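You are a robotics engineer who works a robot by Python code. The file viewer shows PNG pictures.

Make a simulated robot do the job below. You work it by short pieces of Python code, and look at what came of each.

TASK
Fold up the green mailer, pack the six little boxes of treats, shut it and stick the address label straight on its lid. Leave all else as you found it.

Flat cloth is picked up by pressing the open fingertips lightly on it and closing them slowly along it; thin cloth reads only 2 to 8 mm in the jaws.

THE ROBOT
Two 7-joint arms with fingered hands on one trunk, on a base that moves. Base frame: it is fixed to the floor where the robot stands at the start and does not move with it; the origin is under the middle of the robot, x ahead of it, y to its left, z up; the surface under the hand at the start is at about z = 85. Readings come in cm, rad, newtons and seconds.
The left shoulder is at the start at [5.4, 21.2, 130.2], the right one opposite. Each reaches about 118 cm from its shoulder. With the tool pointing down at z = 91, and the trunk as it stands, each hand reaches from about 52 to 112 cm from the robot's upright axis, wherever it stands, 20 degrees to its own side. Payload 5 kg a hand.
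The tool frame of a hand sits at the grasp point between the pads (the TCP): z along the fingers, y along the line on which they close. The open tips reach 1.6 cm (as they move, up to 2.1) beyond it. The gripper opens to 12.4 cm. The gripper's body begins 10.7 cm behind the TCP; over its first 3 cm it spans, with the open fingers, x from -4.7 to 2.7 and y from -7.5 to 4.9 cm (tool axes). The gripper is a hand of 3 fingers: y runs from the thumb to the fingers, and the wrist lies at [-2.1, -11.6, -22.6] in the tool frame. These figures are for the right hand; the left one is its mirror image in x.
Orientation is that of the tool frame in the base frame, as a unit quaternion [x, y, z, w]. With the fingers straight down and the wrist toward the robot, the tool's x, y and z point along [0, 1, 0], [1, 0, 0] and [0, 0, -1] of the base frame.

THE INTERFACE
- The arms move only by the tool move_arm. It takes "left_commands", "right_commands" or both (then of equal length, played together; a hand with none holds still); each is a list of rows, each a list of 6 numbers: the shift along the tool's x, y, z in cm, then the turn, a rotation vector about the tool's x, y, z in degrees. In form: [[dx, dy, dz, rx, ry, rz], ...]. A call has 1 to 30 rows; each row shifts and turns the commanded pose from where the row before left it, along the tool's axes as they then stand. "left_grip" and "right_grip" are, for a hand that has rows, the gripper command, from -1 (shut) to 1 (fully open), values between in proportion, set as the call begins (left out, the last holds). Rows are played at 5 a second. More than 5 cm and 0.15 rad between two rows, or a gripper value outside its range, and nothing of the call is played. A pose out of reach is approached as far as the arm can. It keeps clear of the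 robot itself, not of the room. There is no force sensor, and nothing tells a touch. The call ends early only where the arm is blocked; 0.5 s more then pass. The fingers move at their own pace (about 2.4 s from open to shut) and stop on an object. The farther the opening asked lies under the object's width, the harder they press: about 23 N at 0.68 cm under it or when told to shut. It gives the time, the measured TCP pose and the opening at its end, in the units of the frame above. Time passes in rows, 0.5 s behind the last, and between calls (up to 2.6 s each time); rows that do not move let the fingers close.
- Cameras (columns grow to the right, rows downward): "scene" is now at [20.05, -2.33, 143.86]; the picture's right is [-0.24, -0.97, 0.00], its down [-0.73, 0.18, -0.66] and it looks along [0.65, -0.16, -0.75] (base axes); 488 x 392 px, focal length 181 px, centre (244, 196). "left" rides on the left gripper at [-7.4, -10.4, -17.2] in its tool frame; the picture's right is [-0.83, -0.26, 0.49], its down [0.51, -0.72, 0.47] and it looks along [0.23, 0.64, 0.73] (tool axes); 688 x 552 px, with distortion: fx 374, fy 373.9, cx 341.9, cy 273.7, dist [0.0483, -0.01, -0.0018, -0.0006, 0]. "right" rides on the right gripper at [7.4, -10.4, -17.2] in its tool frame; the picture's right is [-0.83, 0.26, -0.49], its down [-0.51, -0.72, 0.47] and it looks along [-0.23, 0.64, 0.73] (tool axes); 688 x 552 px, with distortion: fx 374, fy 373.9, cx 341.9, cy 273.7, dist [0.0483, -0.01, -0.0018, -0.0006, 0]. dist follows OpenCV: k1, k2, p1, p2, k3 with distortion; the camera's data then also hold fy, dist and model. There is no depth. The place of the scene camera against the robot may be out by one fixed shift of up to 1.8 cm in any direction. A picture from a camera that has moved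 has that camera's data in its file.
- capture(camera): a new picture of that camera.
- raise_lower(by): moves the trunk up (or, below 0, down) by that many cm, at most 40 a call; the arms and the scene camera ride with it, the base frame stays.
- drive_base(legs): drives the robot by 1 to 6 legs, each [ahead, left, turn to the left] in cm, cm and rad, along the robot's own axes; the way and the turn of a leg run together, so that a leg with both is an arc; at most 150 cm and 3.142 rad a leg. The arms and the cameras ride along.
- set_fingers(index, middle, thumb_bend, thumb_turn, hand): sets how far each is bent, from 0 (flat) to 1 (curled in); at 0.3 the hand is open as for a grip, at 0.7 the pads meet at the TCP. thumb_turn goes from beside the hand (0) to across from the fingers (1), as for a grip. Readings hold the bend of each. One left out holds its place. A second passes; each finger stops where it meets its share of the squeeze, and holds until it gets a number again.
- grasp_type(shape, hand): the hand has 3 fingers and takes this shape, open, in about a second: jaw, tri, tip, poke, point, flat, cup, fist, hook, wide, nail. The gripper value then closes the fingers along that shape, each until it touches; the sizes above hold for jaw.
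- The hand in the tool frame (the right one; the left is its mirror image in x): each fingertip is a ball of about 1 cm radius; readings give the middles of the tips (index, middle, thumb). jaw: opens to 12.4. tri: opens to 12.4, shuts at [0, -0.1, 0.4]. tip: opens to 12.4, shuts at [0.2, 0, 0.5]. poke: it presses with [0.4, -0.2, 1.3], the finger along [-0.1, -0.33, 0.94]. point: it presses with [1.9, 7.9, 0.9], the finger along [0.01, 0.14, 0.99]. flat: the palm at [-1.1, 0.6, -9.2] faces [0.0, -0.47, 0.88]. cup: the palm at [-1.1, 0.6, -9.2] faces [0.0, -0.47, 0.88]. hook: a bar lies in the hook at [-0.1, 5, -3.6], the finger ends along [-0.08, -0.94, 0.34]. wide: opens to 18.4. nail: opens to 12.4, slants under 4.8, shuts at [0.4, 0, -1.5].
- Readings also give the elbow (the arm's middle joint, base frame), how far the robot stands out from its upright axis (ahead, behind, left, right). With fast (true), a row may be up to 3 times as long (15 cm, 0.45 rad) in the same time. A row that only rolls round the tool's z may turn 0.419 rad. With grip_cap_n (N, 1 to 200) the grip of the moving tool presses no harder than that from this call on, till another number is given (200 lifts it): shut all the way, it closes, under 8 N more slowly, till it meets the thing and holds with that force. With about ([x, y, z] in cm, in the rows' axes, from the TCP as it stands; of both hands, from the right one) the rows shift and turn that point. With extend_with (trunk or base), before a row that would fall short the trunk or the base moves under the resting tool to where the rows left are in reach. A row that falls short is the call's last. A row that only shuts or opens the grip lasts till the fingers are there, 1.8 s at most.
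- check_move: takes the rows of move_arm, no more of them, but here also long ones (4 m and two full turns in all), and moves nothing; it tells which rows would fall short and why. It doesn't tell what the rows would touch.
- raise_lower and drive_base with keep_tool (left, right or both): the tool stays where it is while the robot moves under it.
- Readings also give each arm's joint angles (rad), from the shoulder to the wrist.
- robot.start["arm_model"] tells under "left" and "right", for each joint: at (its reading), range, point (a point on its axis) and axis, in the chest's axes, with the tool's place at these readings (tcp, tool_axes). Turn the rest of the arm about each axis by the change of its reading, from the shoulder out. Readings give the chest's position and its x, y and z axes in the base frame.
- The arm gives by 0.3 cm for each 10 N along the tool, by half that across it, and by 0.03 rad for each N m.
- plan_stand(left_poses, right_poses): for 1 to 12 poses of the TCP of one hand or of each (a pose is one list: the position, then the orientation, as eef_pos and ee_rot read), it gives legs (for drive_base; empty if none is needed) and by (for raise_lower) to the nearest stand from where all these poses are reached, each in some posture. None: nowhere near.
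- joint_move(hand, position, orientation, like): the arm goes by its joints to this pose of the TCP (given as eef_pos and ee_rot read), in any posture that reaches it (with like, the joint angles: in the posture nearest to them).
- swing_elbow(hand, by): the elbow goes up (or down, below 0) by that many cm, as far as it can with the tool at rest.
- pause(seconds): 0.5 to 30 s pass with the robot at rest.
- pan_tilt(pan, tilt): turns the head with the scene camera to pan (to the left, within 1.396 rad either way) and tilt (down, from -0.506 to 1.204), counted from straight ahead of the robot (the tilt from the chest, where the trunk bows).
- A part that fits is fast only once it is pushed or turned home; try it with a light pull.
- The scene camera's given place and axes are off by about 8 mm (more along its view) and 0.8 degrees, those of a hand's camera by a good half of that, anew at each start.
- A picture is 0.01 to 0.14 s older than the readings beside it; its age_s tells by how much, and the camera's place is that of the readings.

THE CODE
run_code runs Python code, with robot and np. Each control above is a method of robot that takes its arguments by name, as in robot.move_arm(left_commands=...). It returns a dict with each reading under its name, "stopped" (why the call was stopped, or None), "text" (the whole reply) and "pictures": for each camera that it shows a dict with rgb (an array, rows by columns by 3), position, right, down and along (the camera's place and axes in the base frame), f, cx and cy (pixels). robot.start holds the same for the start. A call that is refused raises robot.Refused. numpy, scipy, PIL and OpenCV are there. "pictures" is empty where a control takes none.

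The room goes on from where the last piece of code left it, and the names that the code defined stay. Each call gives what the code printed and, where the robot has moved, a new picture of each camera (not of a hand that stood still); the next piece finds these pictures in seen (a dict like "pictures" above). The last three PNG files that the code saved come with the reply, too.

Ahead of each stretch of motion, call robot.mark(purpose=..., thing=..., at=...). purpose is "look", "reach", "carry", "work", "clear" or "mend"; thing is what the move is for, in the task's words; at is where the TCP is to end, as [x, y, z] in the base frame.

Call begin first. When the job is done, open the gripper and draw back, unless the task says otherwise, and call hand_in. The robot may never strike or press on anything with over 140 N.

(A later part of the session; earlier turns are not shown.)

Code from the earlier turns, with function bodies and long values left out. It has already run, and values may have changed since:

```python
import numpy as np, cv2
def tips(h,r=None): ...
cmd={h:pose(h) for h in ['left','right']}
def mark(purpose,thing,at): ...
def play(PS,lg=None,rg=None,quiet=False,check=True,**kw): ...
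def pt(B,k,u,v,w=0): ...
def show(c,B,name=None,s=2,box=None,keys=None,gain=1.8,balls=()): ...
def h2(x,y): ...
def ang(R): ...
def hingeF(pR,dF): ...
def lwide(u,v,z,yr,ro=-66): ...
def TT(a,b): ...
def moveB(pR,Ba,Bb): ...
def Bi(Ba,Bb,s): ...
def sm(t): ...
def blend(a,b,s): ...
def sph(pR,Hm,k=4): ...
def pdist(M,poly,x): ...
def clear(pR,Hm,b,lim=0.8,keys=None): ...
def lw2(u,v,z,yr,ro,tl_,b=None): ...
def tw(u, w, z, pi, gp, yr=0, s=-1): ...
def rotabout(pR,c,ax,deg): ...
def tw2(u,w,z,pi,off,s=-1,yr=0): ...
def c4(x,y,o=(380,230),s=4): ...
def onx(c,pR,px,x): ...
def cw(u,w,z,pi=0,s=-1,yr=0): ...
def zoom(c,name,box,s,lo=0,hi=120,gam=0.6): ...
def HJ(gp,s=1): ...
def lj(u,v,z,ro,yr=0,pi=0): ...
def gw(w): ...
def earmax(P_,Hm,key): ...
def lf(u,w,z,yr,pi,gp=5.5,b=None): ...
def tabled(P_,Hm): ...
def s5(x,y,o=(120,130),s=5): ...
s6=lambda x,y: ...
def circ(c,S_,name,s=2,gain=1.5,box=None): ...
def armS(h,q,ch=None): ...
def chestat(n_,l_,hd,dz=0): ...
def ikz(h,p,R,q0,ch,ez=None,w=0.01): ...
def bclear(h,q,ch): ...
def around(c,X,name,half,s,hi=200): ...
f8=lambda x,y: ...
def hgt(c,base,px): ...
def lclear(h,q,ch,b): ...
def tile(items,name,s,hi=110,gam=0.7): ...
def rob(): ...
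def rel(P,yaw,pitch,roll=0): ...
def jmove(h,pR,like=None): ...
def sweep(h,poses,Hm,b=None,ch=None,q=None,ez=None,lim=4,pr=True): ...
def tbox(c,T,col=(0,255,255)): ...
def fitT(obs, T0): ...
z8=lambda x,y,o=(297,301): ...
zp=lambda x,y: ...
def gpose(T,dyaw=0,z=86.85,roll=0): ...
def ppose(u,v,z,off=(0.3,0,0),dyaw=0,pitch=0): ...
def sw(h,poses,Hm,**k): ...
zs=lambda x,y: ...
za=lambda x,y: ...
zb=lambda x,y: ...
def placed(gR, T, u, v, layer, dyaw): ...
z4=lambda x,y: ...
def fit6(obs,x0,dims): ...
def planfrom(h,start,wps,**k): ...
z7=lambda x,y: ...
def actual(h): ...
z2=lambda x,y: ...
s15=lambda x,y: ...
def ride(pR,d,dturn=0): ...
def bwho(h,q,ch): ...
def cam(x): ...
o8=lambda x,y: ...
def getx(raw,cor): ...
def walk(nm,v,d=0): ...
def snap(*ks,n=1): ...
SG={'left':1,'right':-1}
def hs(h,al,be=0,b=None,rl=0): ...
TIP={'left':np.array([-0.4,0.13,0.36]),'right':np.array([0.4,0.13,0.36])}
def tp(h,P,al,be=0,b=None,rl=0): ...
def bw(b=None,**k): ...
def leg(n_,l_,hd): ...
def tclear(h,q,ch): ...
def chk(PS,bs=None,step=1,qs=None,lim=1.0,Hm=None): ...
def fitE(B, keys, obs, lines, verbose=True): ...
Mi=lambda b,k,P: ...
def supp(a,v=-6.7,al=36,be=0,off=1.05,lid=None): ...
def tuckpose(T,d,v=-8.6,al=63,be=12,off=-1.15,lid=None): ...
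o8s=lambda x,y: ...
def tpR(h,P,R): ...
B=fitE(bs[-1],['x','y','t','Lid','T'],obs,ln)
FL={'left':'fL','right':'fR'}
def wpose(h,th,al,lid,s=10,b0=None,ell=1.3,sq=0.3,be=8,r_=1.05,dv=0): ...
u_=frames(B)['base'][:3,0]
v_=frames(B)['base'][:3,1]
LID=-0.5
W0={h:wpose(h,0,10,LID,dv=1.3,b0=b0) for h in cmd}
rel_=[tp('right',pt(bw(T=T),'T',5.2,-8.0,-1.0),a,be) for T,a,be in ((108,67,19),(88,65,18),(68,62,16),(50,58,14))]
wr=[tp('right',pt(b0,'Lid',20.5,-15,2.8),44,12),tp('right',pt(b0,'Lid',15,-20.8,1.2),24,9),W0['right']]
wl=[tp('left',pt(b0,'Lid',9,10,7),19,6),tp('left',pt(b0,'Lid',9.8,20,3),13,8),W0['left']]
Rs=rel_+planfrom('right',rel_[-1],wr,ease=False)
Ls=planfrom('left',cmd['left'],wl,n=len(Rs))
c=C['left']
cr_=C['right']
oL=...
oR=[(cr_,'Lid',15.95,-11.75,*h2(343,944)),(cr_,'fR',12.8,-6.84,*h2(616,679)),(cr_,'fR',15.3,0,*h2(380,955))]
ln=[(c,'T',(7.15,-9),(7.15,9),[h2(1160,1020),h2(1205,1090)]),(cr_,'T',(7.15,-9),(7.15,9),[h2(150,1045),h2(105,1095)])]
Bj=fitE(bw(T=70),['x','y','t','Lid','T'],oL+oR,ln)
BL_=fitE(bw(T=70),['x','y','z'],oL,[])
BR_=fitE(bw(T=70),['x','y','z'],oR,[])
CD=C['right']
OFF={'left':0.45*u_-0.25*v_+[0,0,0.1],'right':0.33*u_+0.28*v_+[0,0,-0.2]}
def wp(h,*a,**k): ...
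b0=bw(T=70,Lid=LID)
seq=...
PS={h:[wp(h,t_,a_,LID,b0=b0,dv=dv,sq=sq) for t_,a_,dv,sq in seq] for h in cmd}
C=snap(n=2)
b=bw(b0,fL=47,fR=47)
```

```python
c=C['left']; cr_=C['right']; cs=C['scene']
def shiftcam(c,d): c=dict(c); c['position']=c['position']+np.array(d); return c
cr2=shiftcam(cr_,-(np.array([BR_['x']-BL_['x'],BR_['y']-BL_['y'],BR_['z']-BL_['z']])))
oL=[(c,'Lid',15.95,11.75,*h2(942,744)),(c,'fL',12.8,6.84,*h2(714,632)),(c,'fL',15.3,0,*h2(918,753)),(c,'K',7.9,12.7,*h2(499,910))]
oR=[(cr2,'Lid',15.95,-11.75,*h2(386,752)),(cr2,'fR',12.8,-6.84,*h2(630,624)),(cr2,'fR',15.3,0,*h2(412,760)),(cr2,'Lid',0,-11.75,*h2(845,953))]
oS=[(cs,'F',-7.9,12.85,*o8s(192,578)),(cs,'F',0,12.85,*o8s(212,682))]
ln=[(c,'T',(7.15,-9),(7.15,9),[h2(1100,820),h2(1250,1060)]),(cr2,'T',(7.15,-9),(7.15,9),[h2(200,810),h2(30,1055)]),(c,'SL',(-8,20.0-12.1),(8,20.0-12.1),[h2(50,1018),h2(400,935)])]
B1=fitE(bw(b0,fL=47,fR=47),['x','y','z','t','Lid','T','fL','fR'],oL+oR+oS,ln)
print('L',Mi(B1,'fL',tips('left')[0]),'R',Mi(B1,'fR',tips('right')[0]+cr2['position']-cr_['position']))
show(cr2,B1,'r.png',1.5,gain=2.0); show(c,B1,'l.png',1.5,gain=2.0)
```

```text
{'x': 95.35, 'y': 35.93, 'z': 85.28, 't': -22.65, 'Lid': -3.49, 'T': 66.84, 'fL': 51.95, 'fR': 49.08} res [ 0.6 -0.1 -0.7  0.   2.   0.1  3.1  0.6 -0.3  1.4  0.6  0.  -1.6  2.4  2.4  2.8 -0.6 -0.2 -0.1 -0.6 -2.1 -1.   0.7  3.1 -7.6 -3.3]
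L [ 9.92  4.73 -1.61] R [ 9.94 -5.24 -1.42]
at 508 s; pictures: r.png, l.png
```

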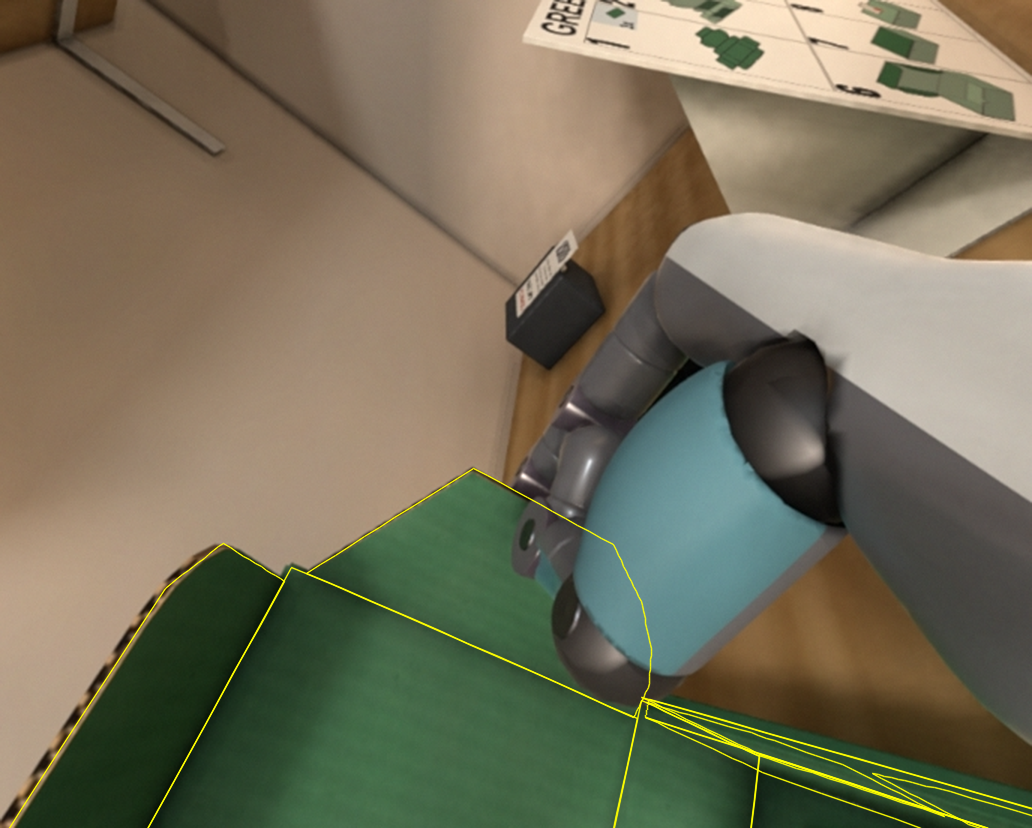

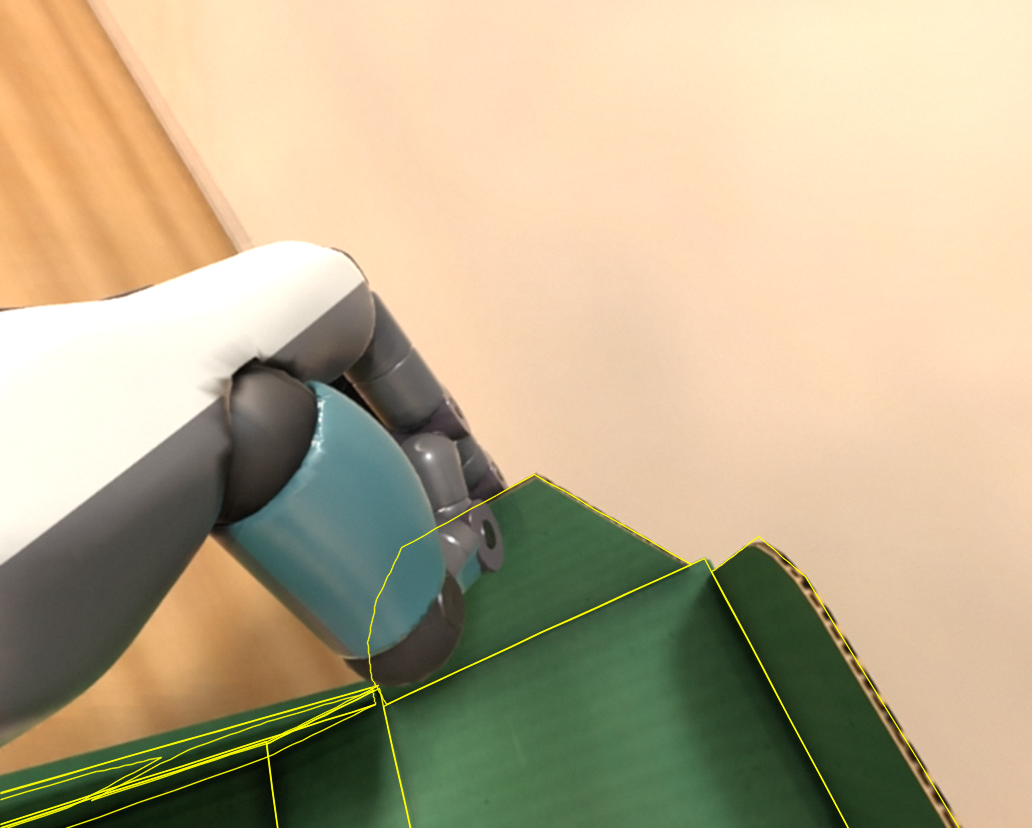

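```python
B=dict(B1); B['z']=85.2
dR=cr2['position']-cr_['position']
true={'left':tips('left')[0],'right':tips('right')[0]+dR}
ctip=lambda h:cmd[h][0]+cmd[h][1]@TIP[h]
OFF={h:ctip(h)-true[h] for h in cmd}; print(OFF)
loc={h:Mi(B,FL[h],true[h]) for h in cmd}; print(loc)
def fpose(h,b,s,d,o,al,be=8):
    p,R=tp(h,pt(b,FL[h],s,SG[h]*d,-o),al,be,b); return (p+OFF[h],R)
seq=[(58,18,-3.3),(67,23,-3),(76,29,-2),(85,35,0),(94,41,3),(101,46,7),(105,49,13)]; N=len(seq)
PS={h:[] for h in cmd}; bs=[]
for i,(t_,a_,lid) in enumerate(seq):
    b=bw(Lid=lid,fL=t_,fR=t_); bs.append(b); s_=(i+1)/N
    for h in cmd:
        d0=abs(loc[h][1]); o0=-loc[h][2]
        PS[h].append(fpose(h,b,loc[h][0],d0-(0.75 if h=='left' else 1.05)*s_,np.interp(s_,[0,0.45,1],[o0,1.1,1.1]),a_,8+3*s_))
qs=chk(PS,bs,lim=1.0,step=2)
play(PS)
C=snap(n=2); b=bs[-1]; cr2=shiftcam(C['right'],dR); show(cr2,b,'r.png',2,gain=2.0); show(C['left'],b,'l.png',2,gain=2.0); show(C['scene'],b,'s.png',8,box=(170,150,300,270),gain=2)
```

```text
{'left': array([ 0.38, -0.53, -0.  ]), 'right': array([ 0.3 , -0.04, -0.34])}
{'left': array([10.  ,  4.74, -1.6 ]), 'right': array([10.02, -5.25, -1.42])}
0 hh 12.1  | l e0.0 el[42. 71. 99.] q5 -0.5 q6 2.5 bd 50 tb 10 {'fL:i0.00': 0.36, 'fL:t0.75': 0.45} | r e0.0 el[45.  2. 88.] q5 -1.7 q6 2.7 bd 14 tb 5 {'fR:i0.00': 0.35, 'fR:t1.00': 0.96}
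2 hh 18.9  | l e0.0 el[ 42.  76. 104.] q5 -0.3 q6 2.4 bd 50 tb 12 {'fL:i0.00': -0.16, 'fL:t1.00': 0.12} | r e0.0 el[44. -1. 88.] q5 -1.5 q6 2.6 bd 16 tb 5 {'fR:i0.00': 0.08, 'fR:t1.00': 0.78}
4 hh 21.0  | l e0.0 el[ 44.  80. 112.] q5 -0.1 q6 2.4 bd 51 tb 14 {'fL:i0.00': -0.37, 'fL:t1.00': 0.77} | r e0.0 el[43. -5. 88.] q5 -1.4 q6 2.6 bd 17 tb 5 {'fR:i0.00': -0.01}
6 hh 21.7  | l e0.0 el[ 45.  81. 116.] q5 0.1 q6 2.5 bd 51 tb 13 {'fL:i0.00': -0.46} | r e0.0 el[42. -8. 88.] q5 -1.3 q6 2.6 bd 16 tb 5 {'fR:i0.00': -0.04}
rows 7
left p [101.58  46.36 101.53] dev [-0.36  0.56 -0.12] rot [-0.04 -0.39  0.78] gap 0.0 poke elbow [ 44.77  81.51 116.11] 
   tips [[101.33, 45.98, 102.0], [99.14, 51.74, 101.28], [99.73, 50.84, 103.24]] tool [[-0.48, -0.4, 0.2], [1.27, -0.47, -5.75], [-0.85, -0.38, -5.05]] 
   q [1.471, 0.901, -1.44, 1.48, 0.476, 0.105, 2.346]
right p [ 92.59  24.1  101.27] dev [ 0.18 -0.13  0.05] rot [ 0.29 -0.33 -0.15] gap 0.01 poke elbow [42.15 -7.99 87.67] 
   tips [[92.92, 24.34, 101.74], [87.15, 21.91, 100.92], [88.06, 22.34, 102.91]] tool [[0.52, -0.11, 0.32], [-1.33, -0.36, -5.71], [0.79, -0.53, -5.04]] 
   q [0.724, 0.29, -0.716, 1.967, -0.707, -1.281, 2.574]
at 511 s; pictures: scene, right, left, r.png, l.png, s.png
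```

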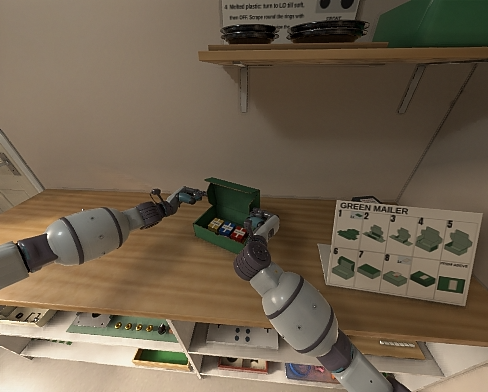

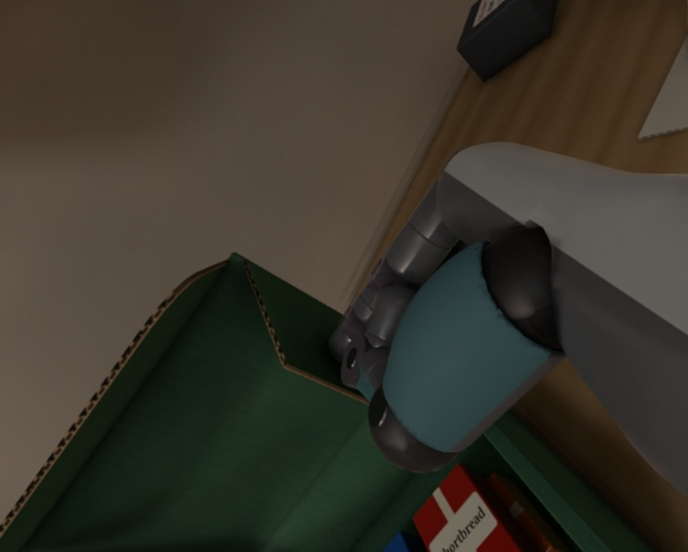

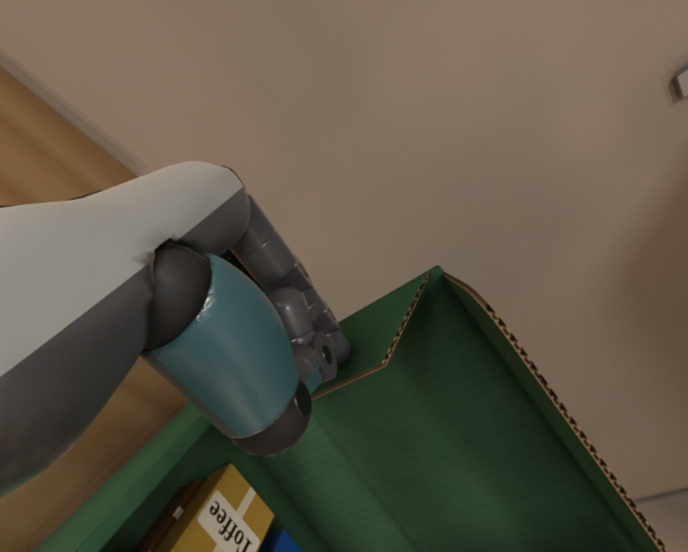

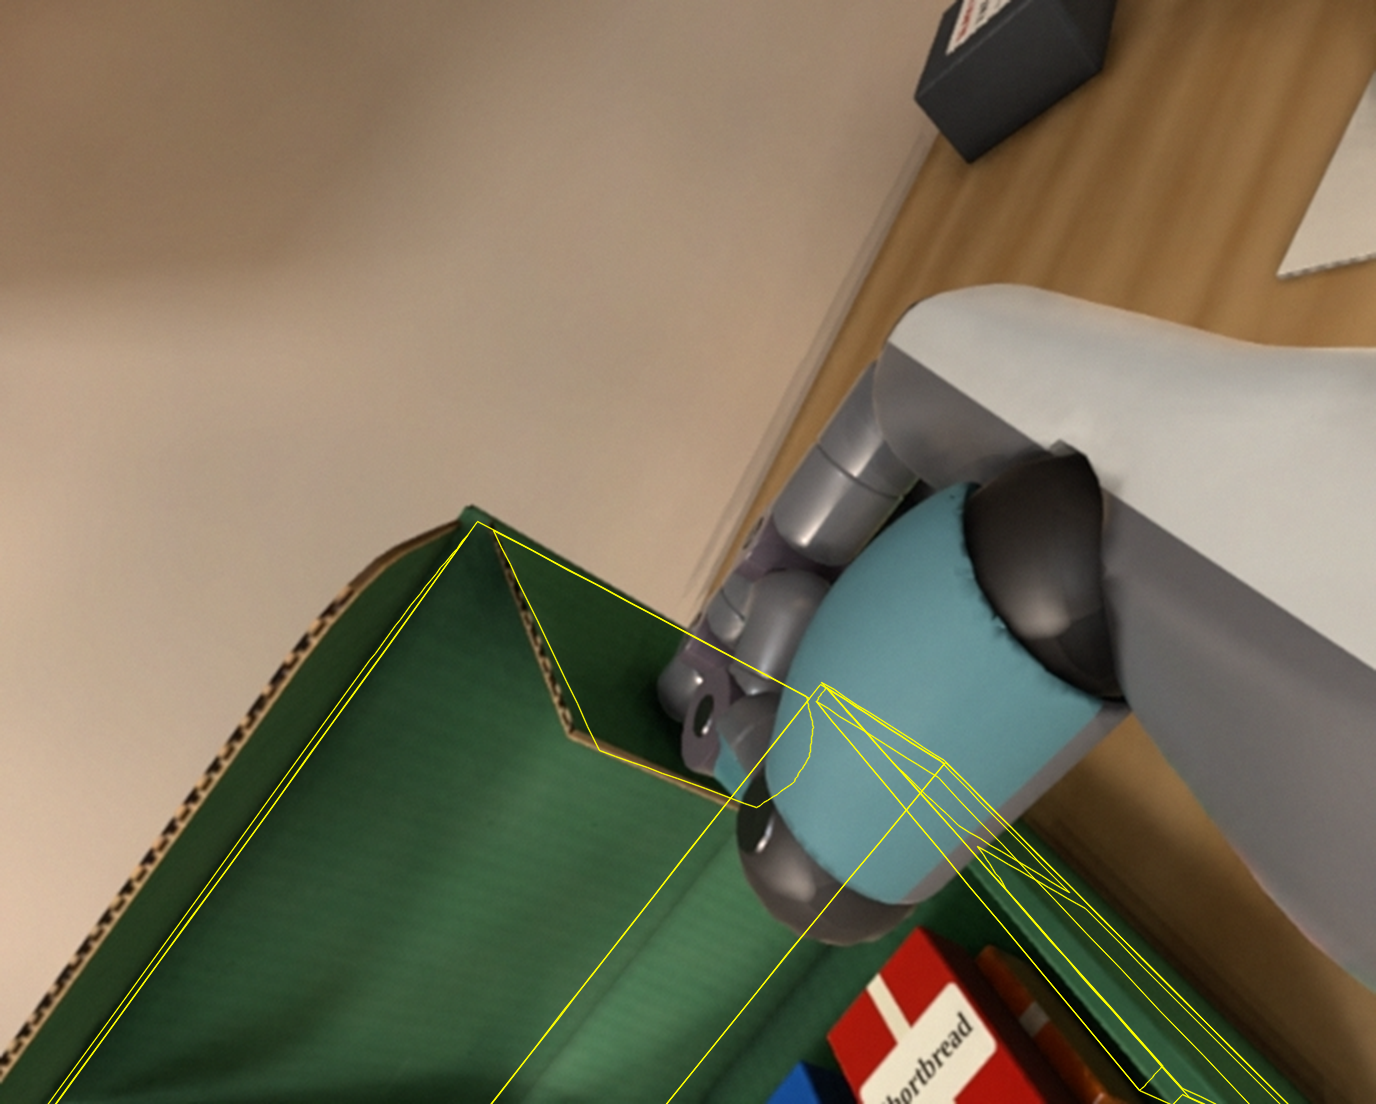

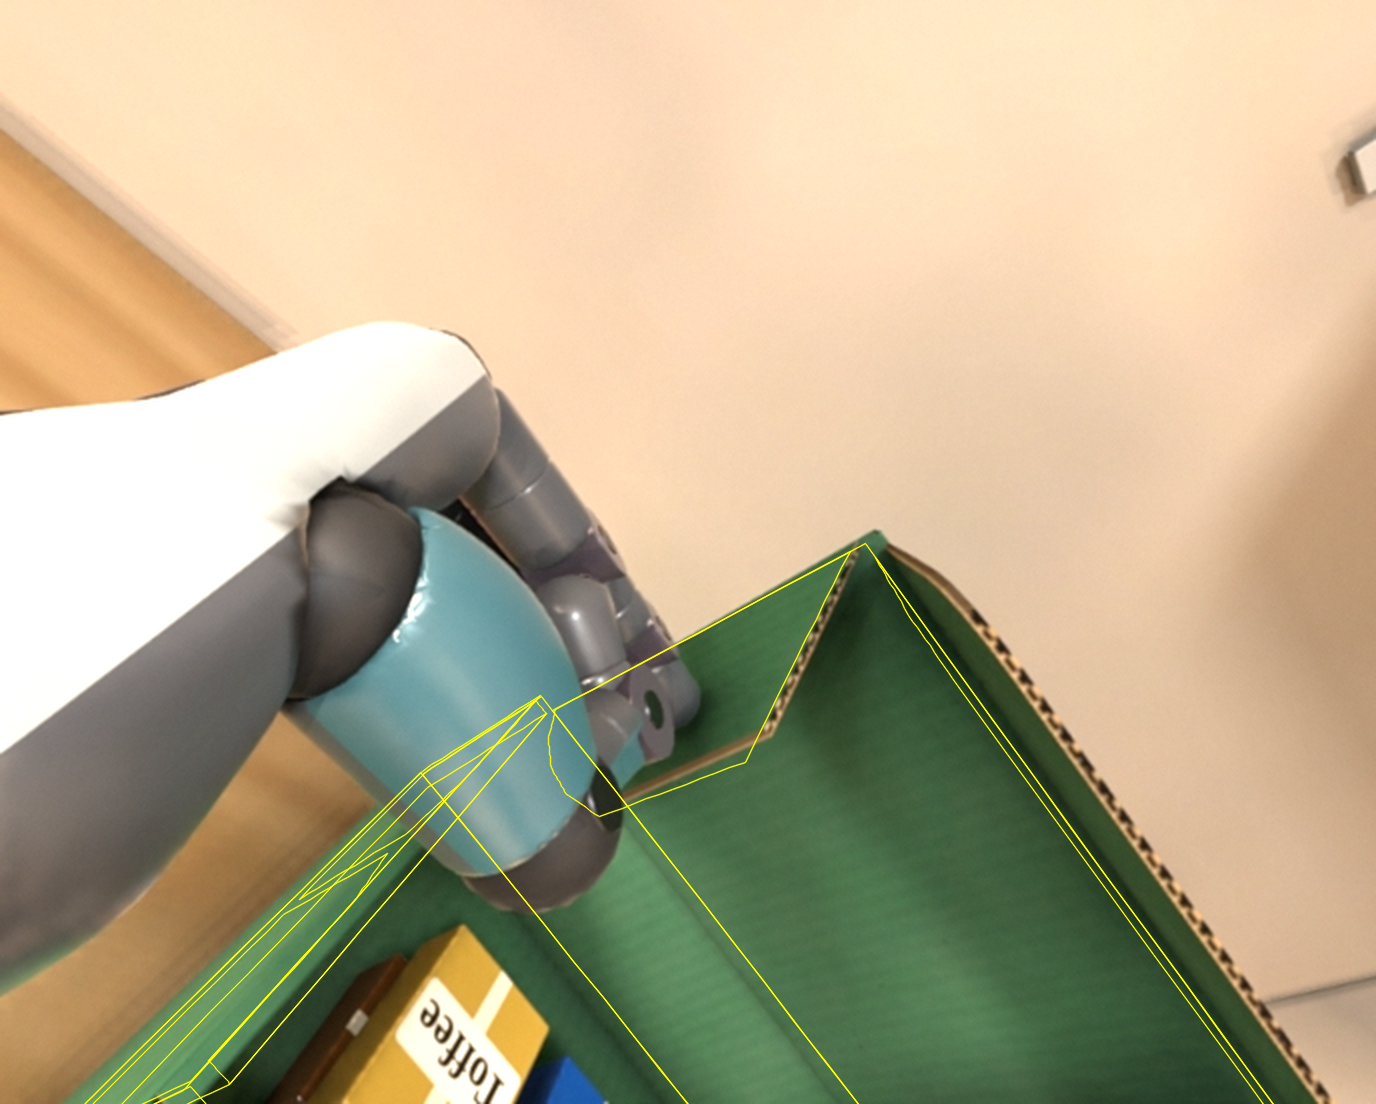

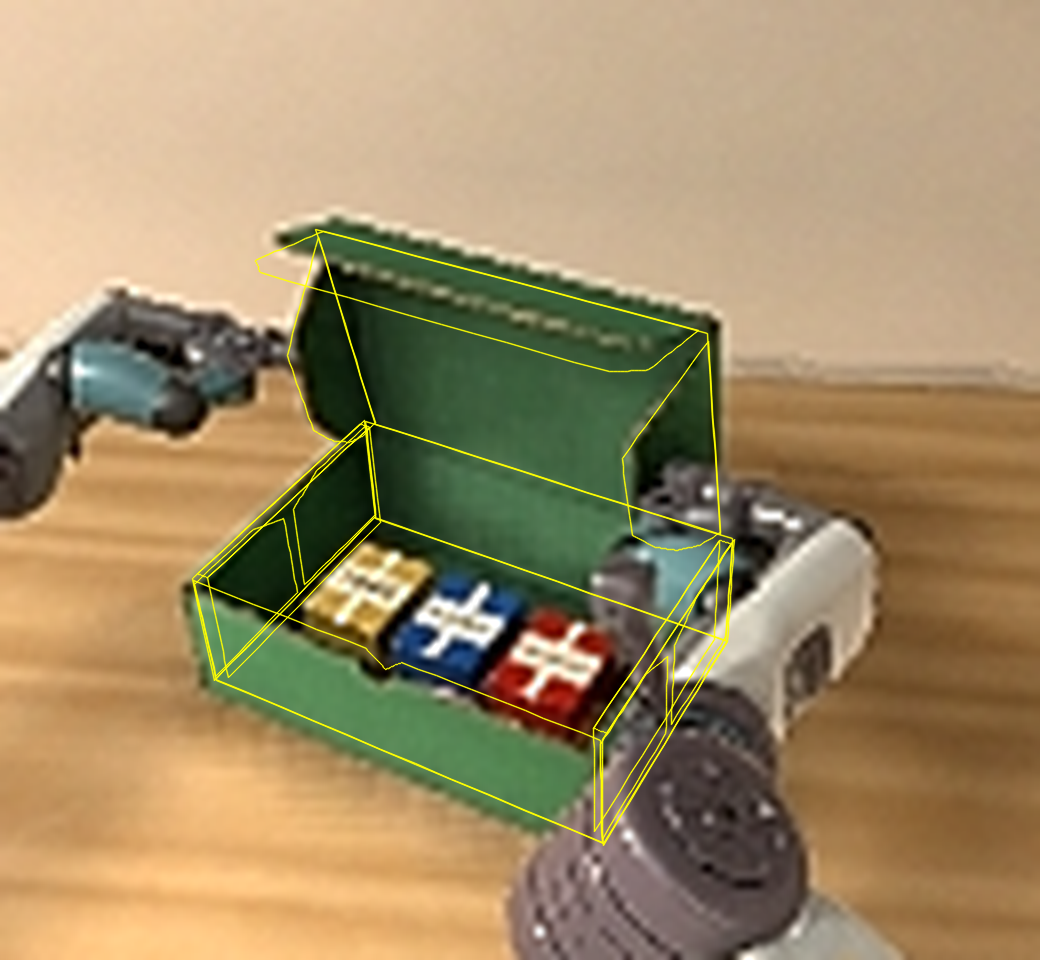

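```python
c=C['left']; cs=C['scene']
oL=[(c,'Lid',15.95,11.75,*h2(879,531)),(c,'fL',12.8,6.84,*h2(770,737)),(c,'fL',15.3,0,*h2(857,548))]
oR=[(cr2,'Lid',15.95,-11.75,*h2(468,506)),(cr2,'fR',12.8,-6.84,*h2(572,735)),(cr2,'fR',15.3,0,*h2(492,530))]
oS=[(cs,'F',-7.9,12.85,*o8s(183,592)),(cs,'F',0,12.85,*o8s(203,690)),(cs,'Lid',15.95,-11.75,*o8s(720,322)),(cs,'Lid',15.95,11.75,*o8s(335,216))]
ln=[(c,'T',(7.15,-9),(7.15,9),[h2(1050,712),h2(1300,1060)]),(cr2,'T',(7.15,-9),(7.15,9),[h2(270,680),h2(30,1025)]),(c,'Lid',(0,-9),(0,9),[h2(680,888),h2(830,1070)]),(cr2,'Lid',(0,-9),(0,9),[h2(680,885),h2(560,1030)]),(c,'fL',(7,6.84),(12,6.84),[h2(640,792)]),(cr2,'fR',(7,-6.84),(12,-6.84),[h2(725,800)])]
B1=fitE(bs[-1],['x','y','t','Lid','T','fL','fR','pitch'],oL+oR+oS,ln)
true={'left':tips('left')[0],'right':tips('right')[0]+dR}
print({h:Mi(B1,FL[h],true[h]) for h in cmd})
show(cr2,B1,'r.png',1.5,gain=2.0); show(c,B1,'l.png',1.5,gain=2.0); show(cs,B1,'s.png',8,box=(170,150,300,270),gain=2)
```

```text
{'x': 95.02, 'y': 36.06, 't': -23.49, 'Lid': 6.22, 'T': 64.46, 'fL': 103.86, 'fR': 105.54, 'pitch': -2.03} res [-0.7  0.7 -1.   0.   1.3 -2.6  0.6  0.9 -0.1  0.1 -1.6 -5.5 -0.  -0.3  0.9 -0.5 -0.8  0.2 -1.2  0.3 -0.9 -0.9  2.3 -0.2  0.2  3.8 -1.4 -0.  -0.9
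 -0.1]
{'left': array([ 9.65,  4.84, -1.06]), 'right': array([ 9.53, -4.19, -1.09])}
at 511 s; pictures: r.png, l.png, s.png
```

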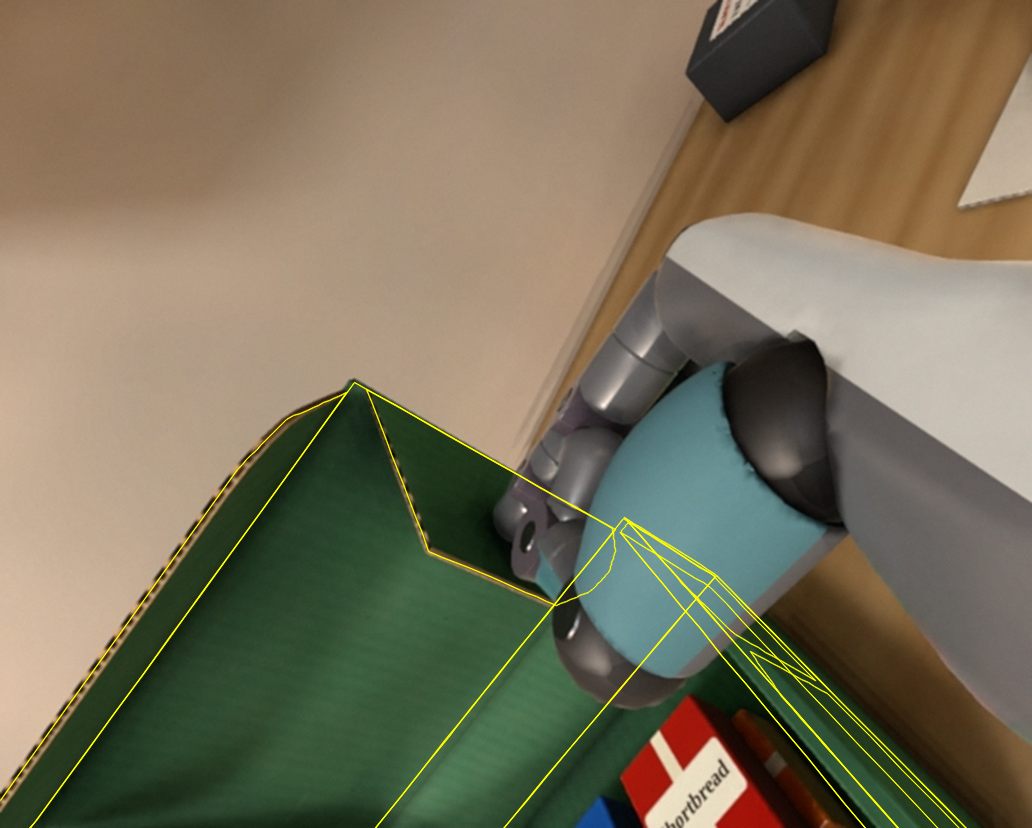

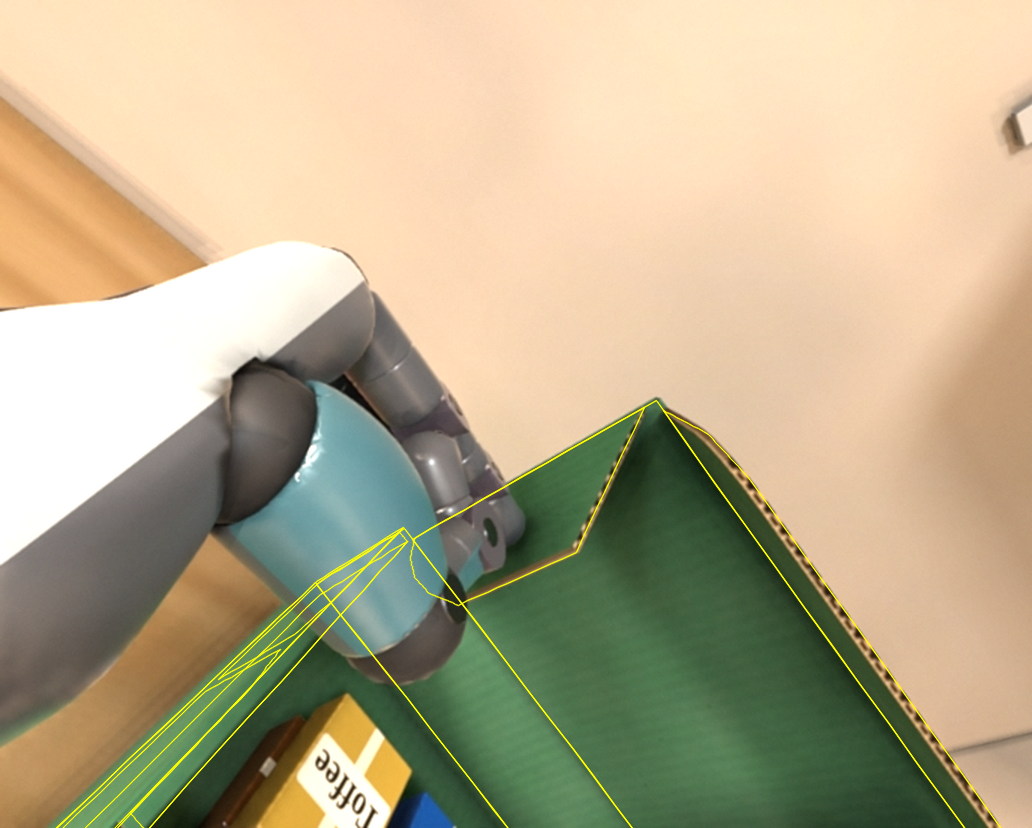

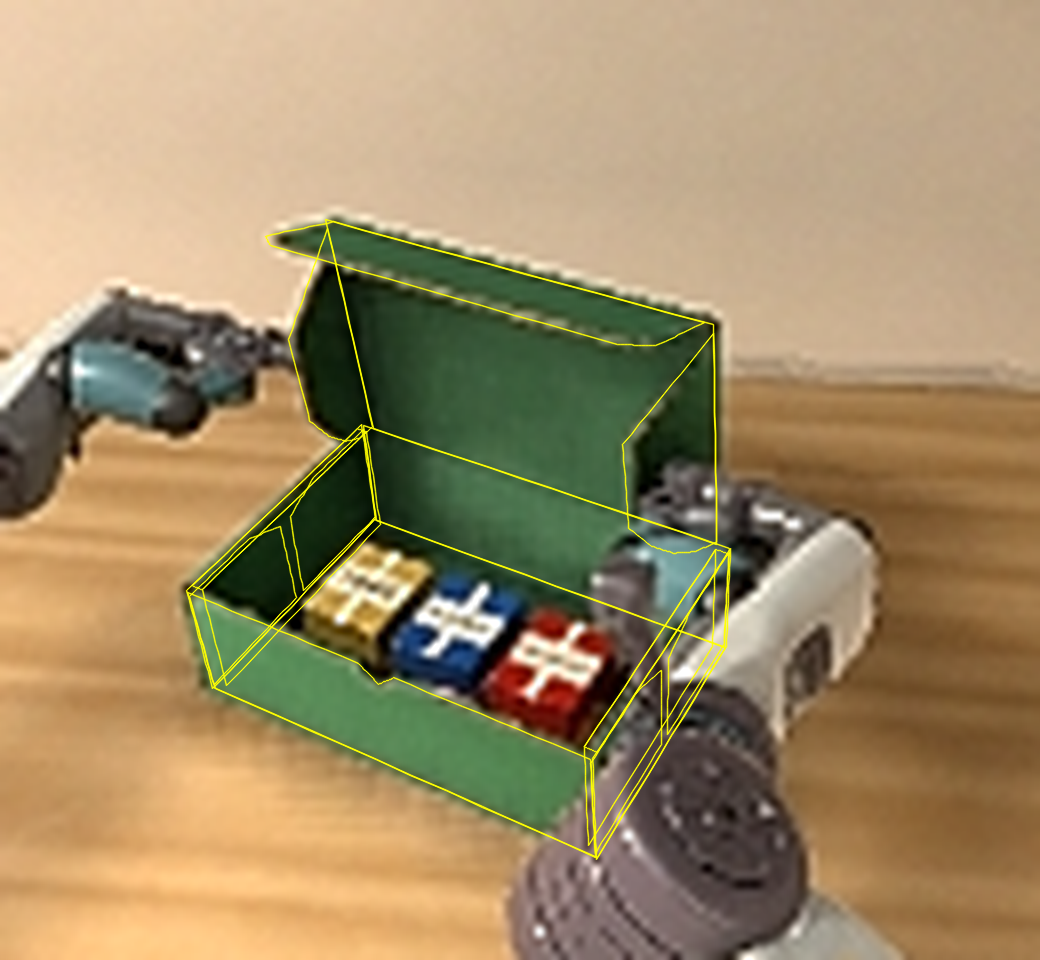

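```python
B=fitE(bw(B1,pitch=0),['x','y','t','Lid','T','fL','fR'],oL+oR+oS,ln)
loc={h:Mi(B,FL[h],true[h]) for h in cmd}; OFF={h:ctip(h)-true[h] for h in cmd}; print(loc,OFF)
al0={h:49+(0.85 if h=='right' else -0.85) for h in cmd}
lids=np.linspace(B['Lid'],54,10)[1:]; PS={h:[] for h in cmd}; bs=[]
for i,lid in enumerate(lids):
    s_=(i+1)/len(lids); b=bw(Lid=lid); bs.append(b)
    for h in cmd: PS[h].append(fpose(h,b,loc[h][0],abs(loc[h][1]),-loc[h][2],al0[h]+(56-al0[h])*s_,11+5*s_))
qs=chk(PS,bs,lim=1.3,step=2)
```

```text
{'x': 94.76, 'y': 36.16, 't': -23.44, 'Lid': 8.24, 'T': 64.46, 'fL': 103.76, 'fR': 105.63} res [-0.7  0.8 -1.1  0.1  1.3 -2.6  0.6  0.9 -0.1  0.  -1.6 -5.6 -0.3 -1.2  0.3 -0.9 -0.8  0.2 -1.2  0.3 -0.9 -0.9  2.3 -0.2  0.2  3.8 -1.4  0.  -0.9
 -0.2]
{'left': array([ 9.65,  4.83, -1.05]), 'right': array([ 9.53, -4.19, -1.1 ])} {'left': array([ 0.89, -0.53, -0.03]), 'right': array([ 0.29, -0.03, -0.36])}
0 hh 21.9  | l e0.0 el[ 45.  82. 117.] q5 0.1 q6 2.4 bd 52 tb 13 {'fL:i0.00': -0.4} | r e0.0 el[42. -8. 88.] q5 -1.3 q6 2.6 bd 17 tb 5 {'fR:i0.00': -0.04}
2 hh 22.4  | l e0.0 el[ 45.  82. 118.] q5 0.2 q6 2.4 bd 52 tb 12 {'fL:i0.00': -0.39} | r e0.0 el[41. -9. 87.] q5 -1.3 q6 2.6 bd 17 tb 5 {'fR:i0.00': -0.02}
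4 hh 22.8  | l e0.0 el[ 45.  82. 119.] q5 0.2 q6 2.4 bd 53 tb 10 {'fL:i0.00': -0.37} | r e0.0 el[40. -9. 87.] q5 -1.3 q6 2.6 bd 17 tb 4 {'fR:i0.00': 0.0}
6 hh 23.2  | l e0.0 el[ 45.  82. 119.] q5 0.3 q6 2.4 bd 53 tb 9 {'fL:i0.00': -0.34} | r e0.0 el[ 39. -10.  87.] q5 -1.3 q6 2.6 bd 17 tb 4 {'fR:i0.00': 0.03}
8 hh 23.6  | l e0.0 el[ 45.  82. 119.] q5 0.3 q6 2.5 bd 54 tb 7 {'fL:i0.00': -0.31, 'SL:i0.25': 0.87} | r e0.0 el[ 38. -11.  87.] q5 -1.2 q6 2.6 bd 17 tb 3 {'fR:i0.00': 0.05, 'SR:i0.25': 0.86}
at 511 s; pictures: none, as the robot has not moved
```

```python
mark('work','lid of the green mailer',PS['left'][-1][0])
play(PS)
C=snap(n=2); b=bs[-1]; cr2=shiftcam(C['right'],dR); show(cr2,b,'r.png',2,gain=2.0); show(C['left'],b,'l.png',2,gain=2.0); show(C['scene'],b,'s.png',8,box=(170,150,300,270),gain=2)
```

```text
rows 9
left p [97.41 47.96 94.6 ] dev [-0.37  0.29 -0.  ] rot [-0.11  0.21  0.59] gap 0.0 poke elbow [ 45.07  82.23 118.95] 
   tips [[97.59, 47.51, 94.95], [95.75, 53.62, 94.85], [96.32, 52.52, 96.7]] tool [[-0.46, 0.04, 0.37], [1.27, -0.47, -5.75], [-0.85, -0.38, -5.05]] 
   q [1.592, 0.922, -1.724, 1.419, 0.407, 0.3, 2.438]
right p [88.17 26.01 94.77] dev [ 0.12 -0.04  0.14] rot [-0.09 -0.46  0.15] gap 0.01 poke elbow [ 38.45 -11.08  86.75] 
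   tips [[88.62, 26.12, 95.14], [83.01, 23.21, 94.9], [84.03, 23.77, 96.8]] tool [[0.48, 0.1, 0.33], [-1.33, -0.36, -5.71], [0.79, -0.53, -5.04]] 
   q [0.641, 0.346, -0.764, 2.0, -0.648, -1.223, 2.583]
at 514 s; pictures: scene, right, left, r.png, l.png, s.png
```

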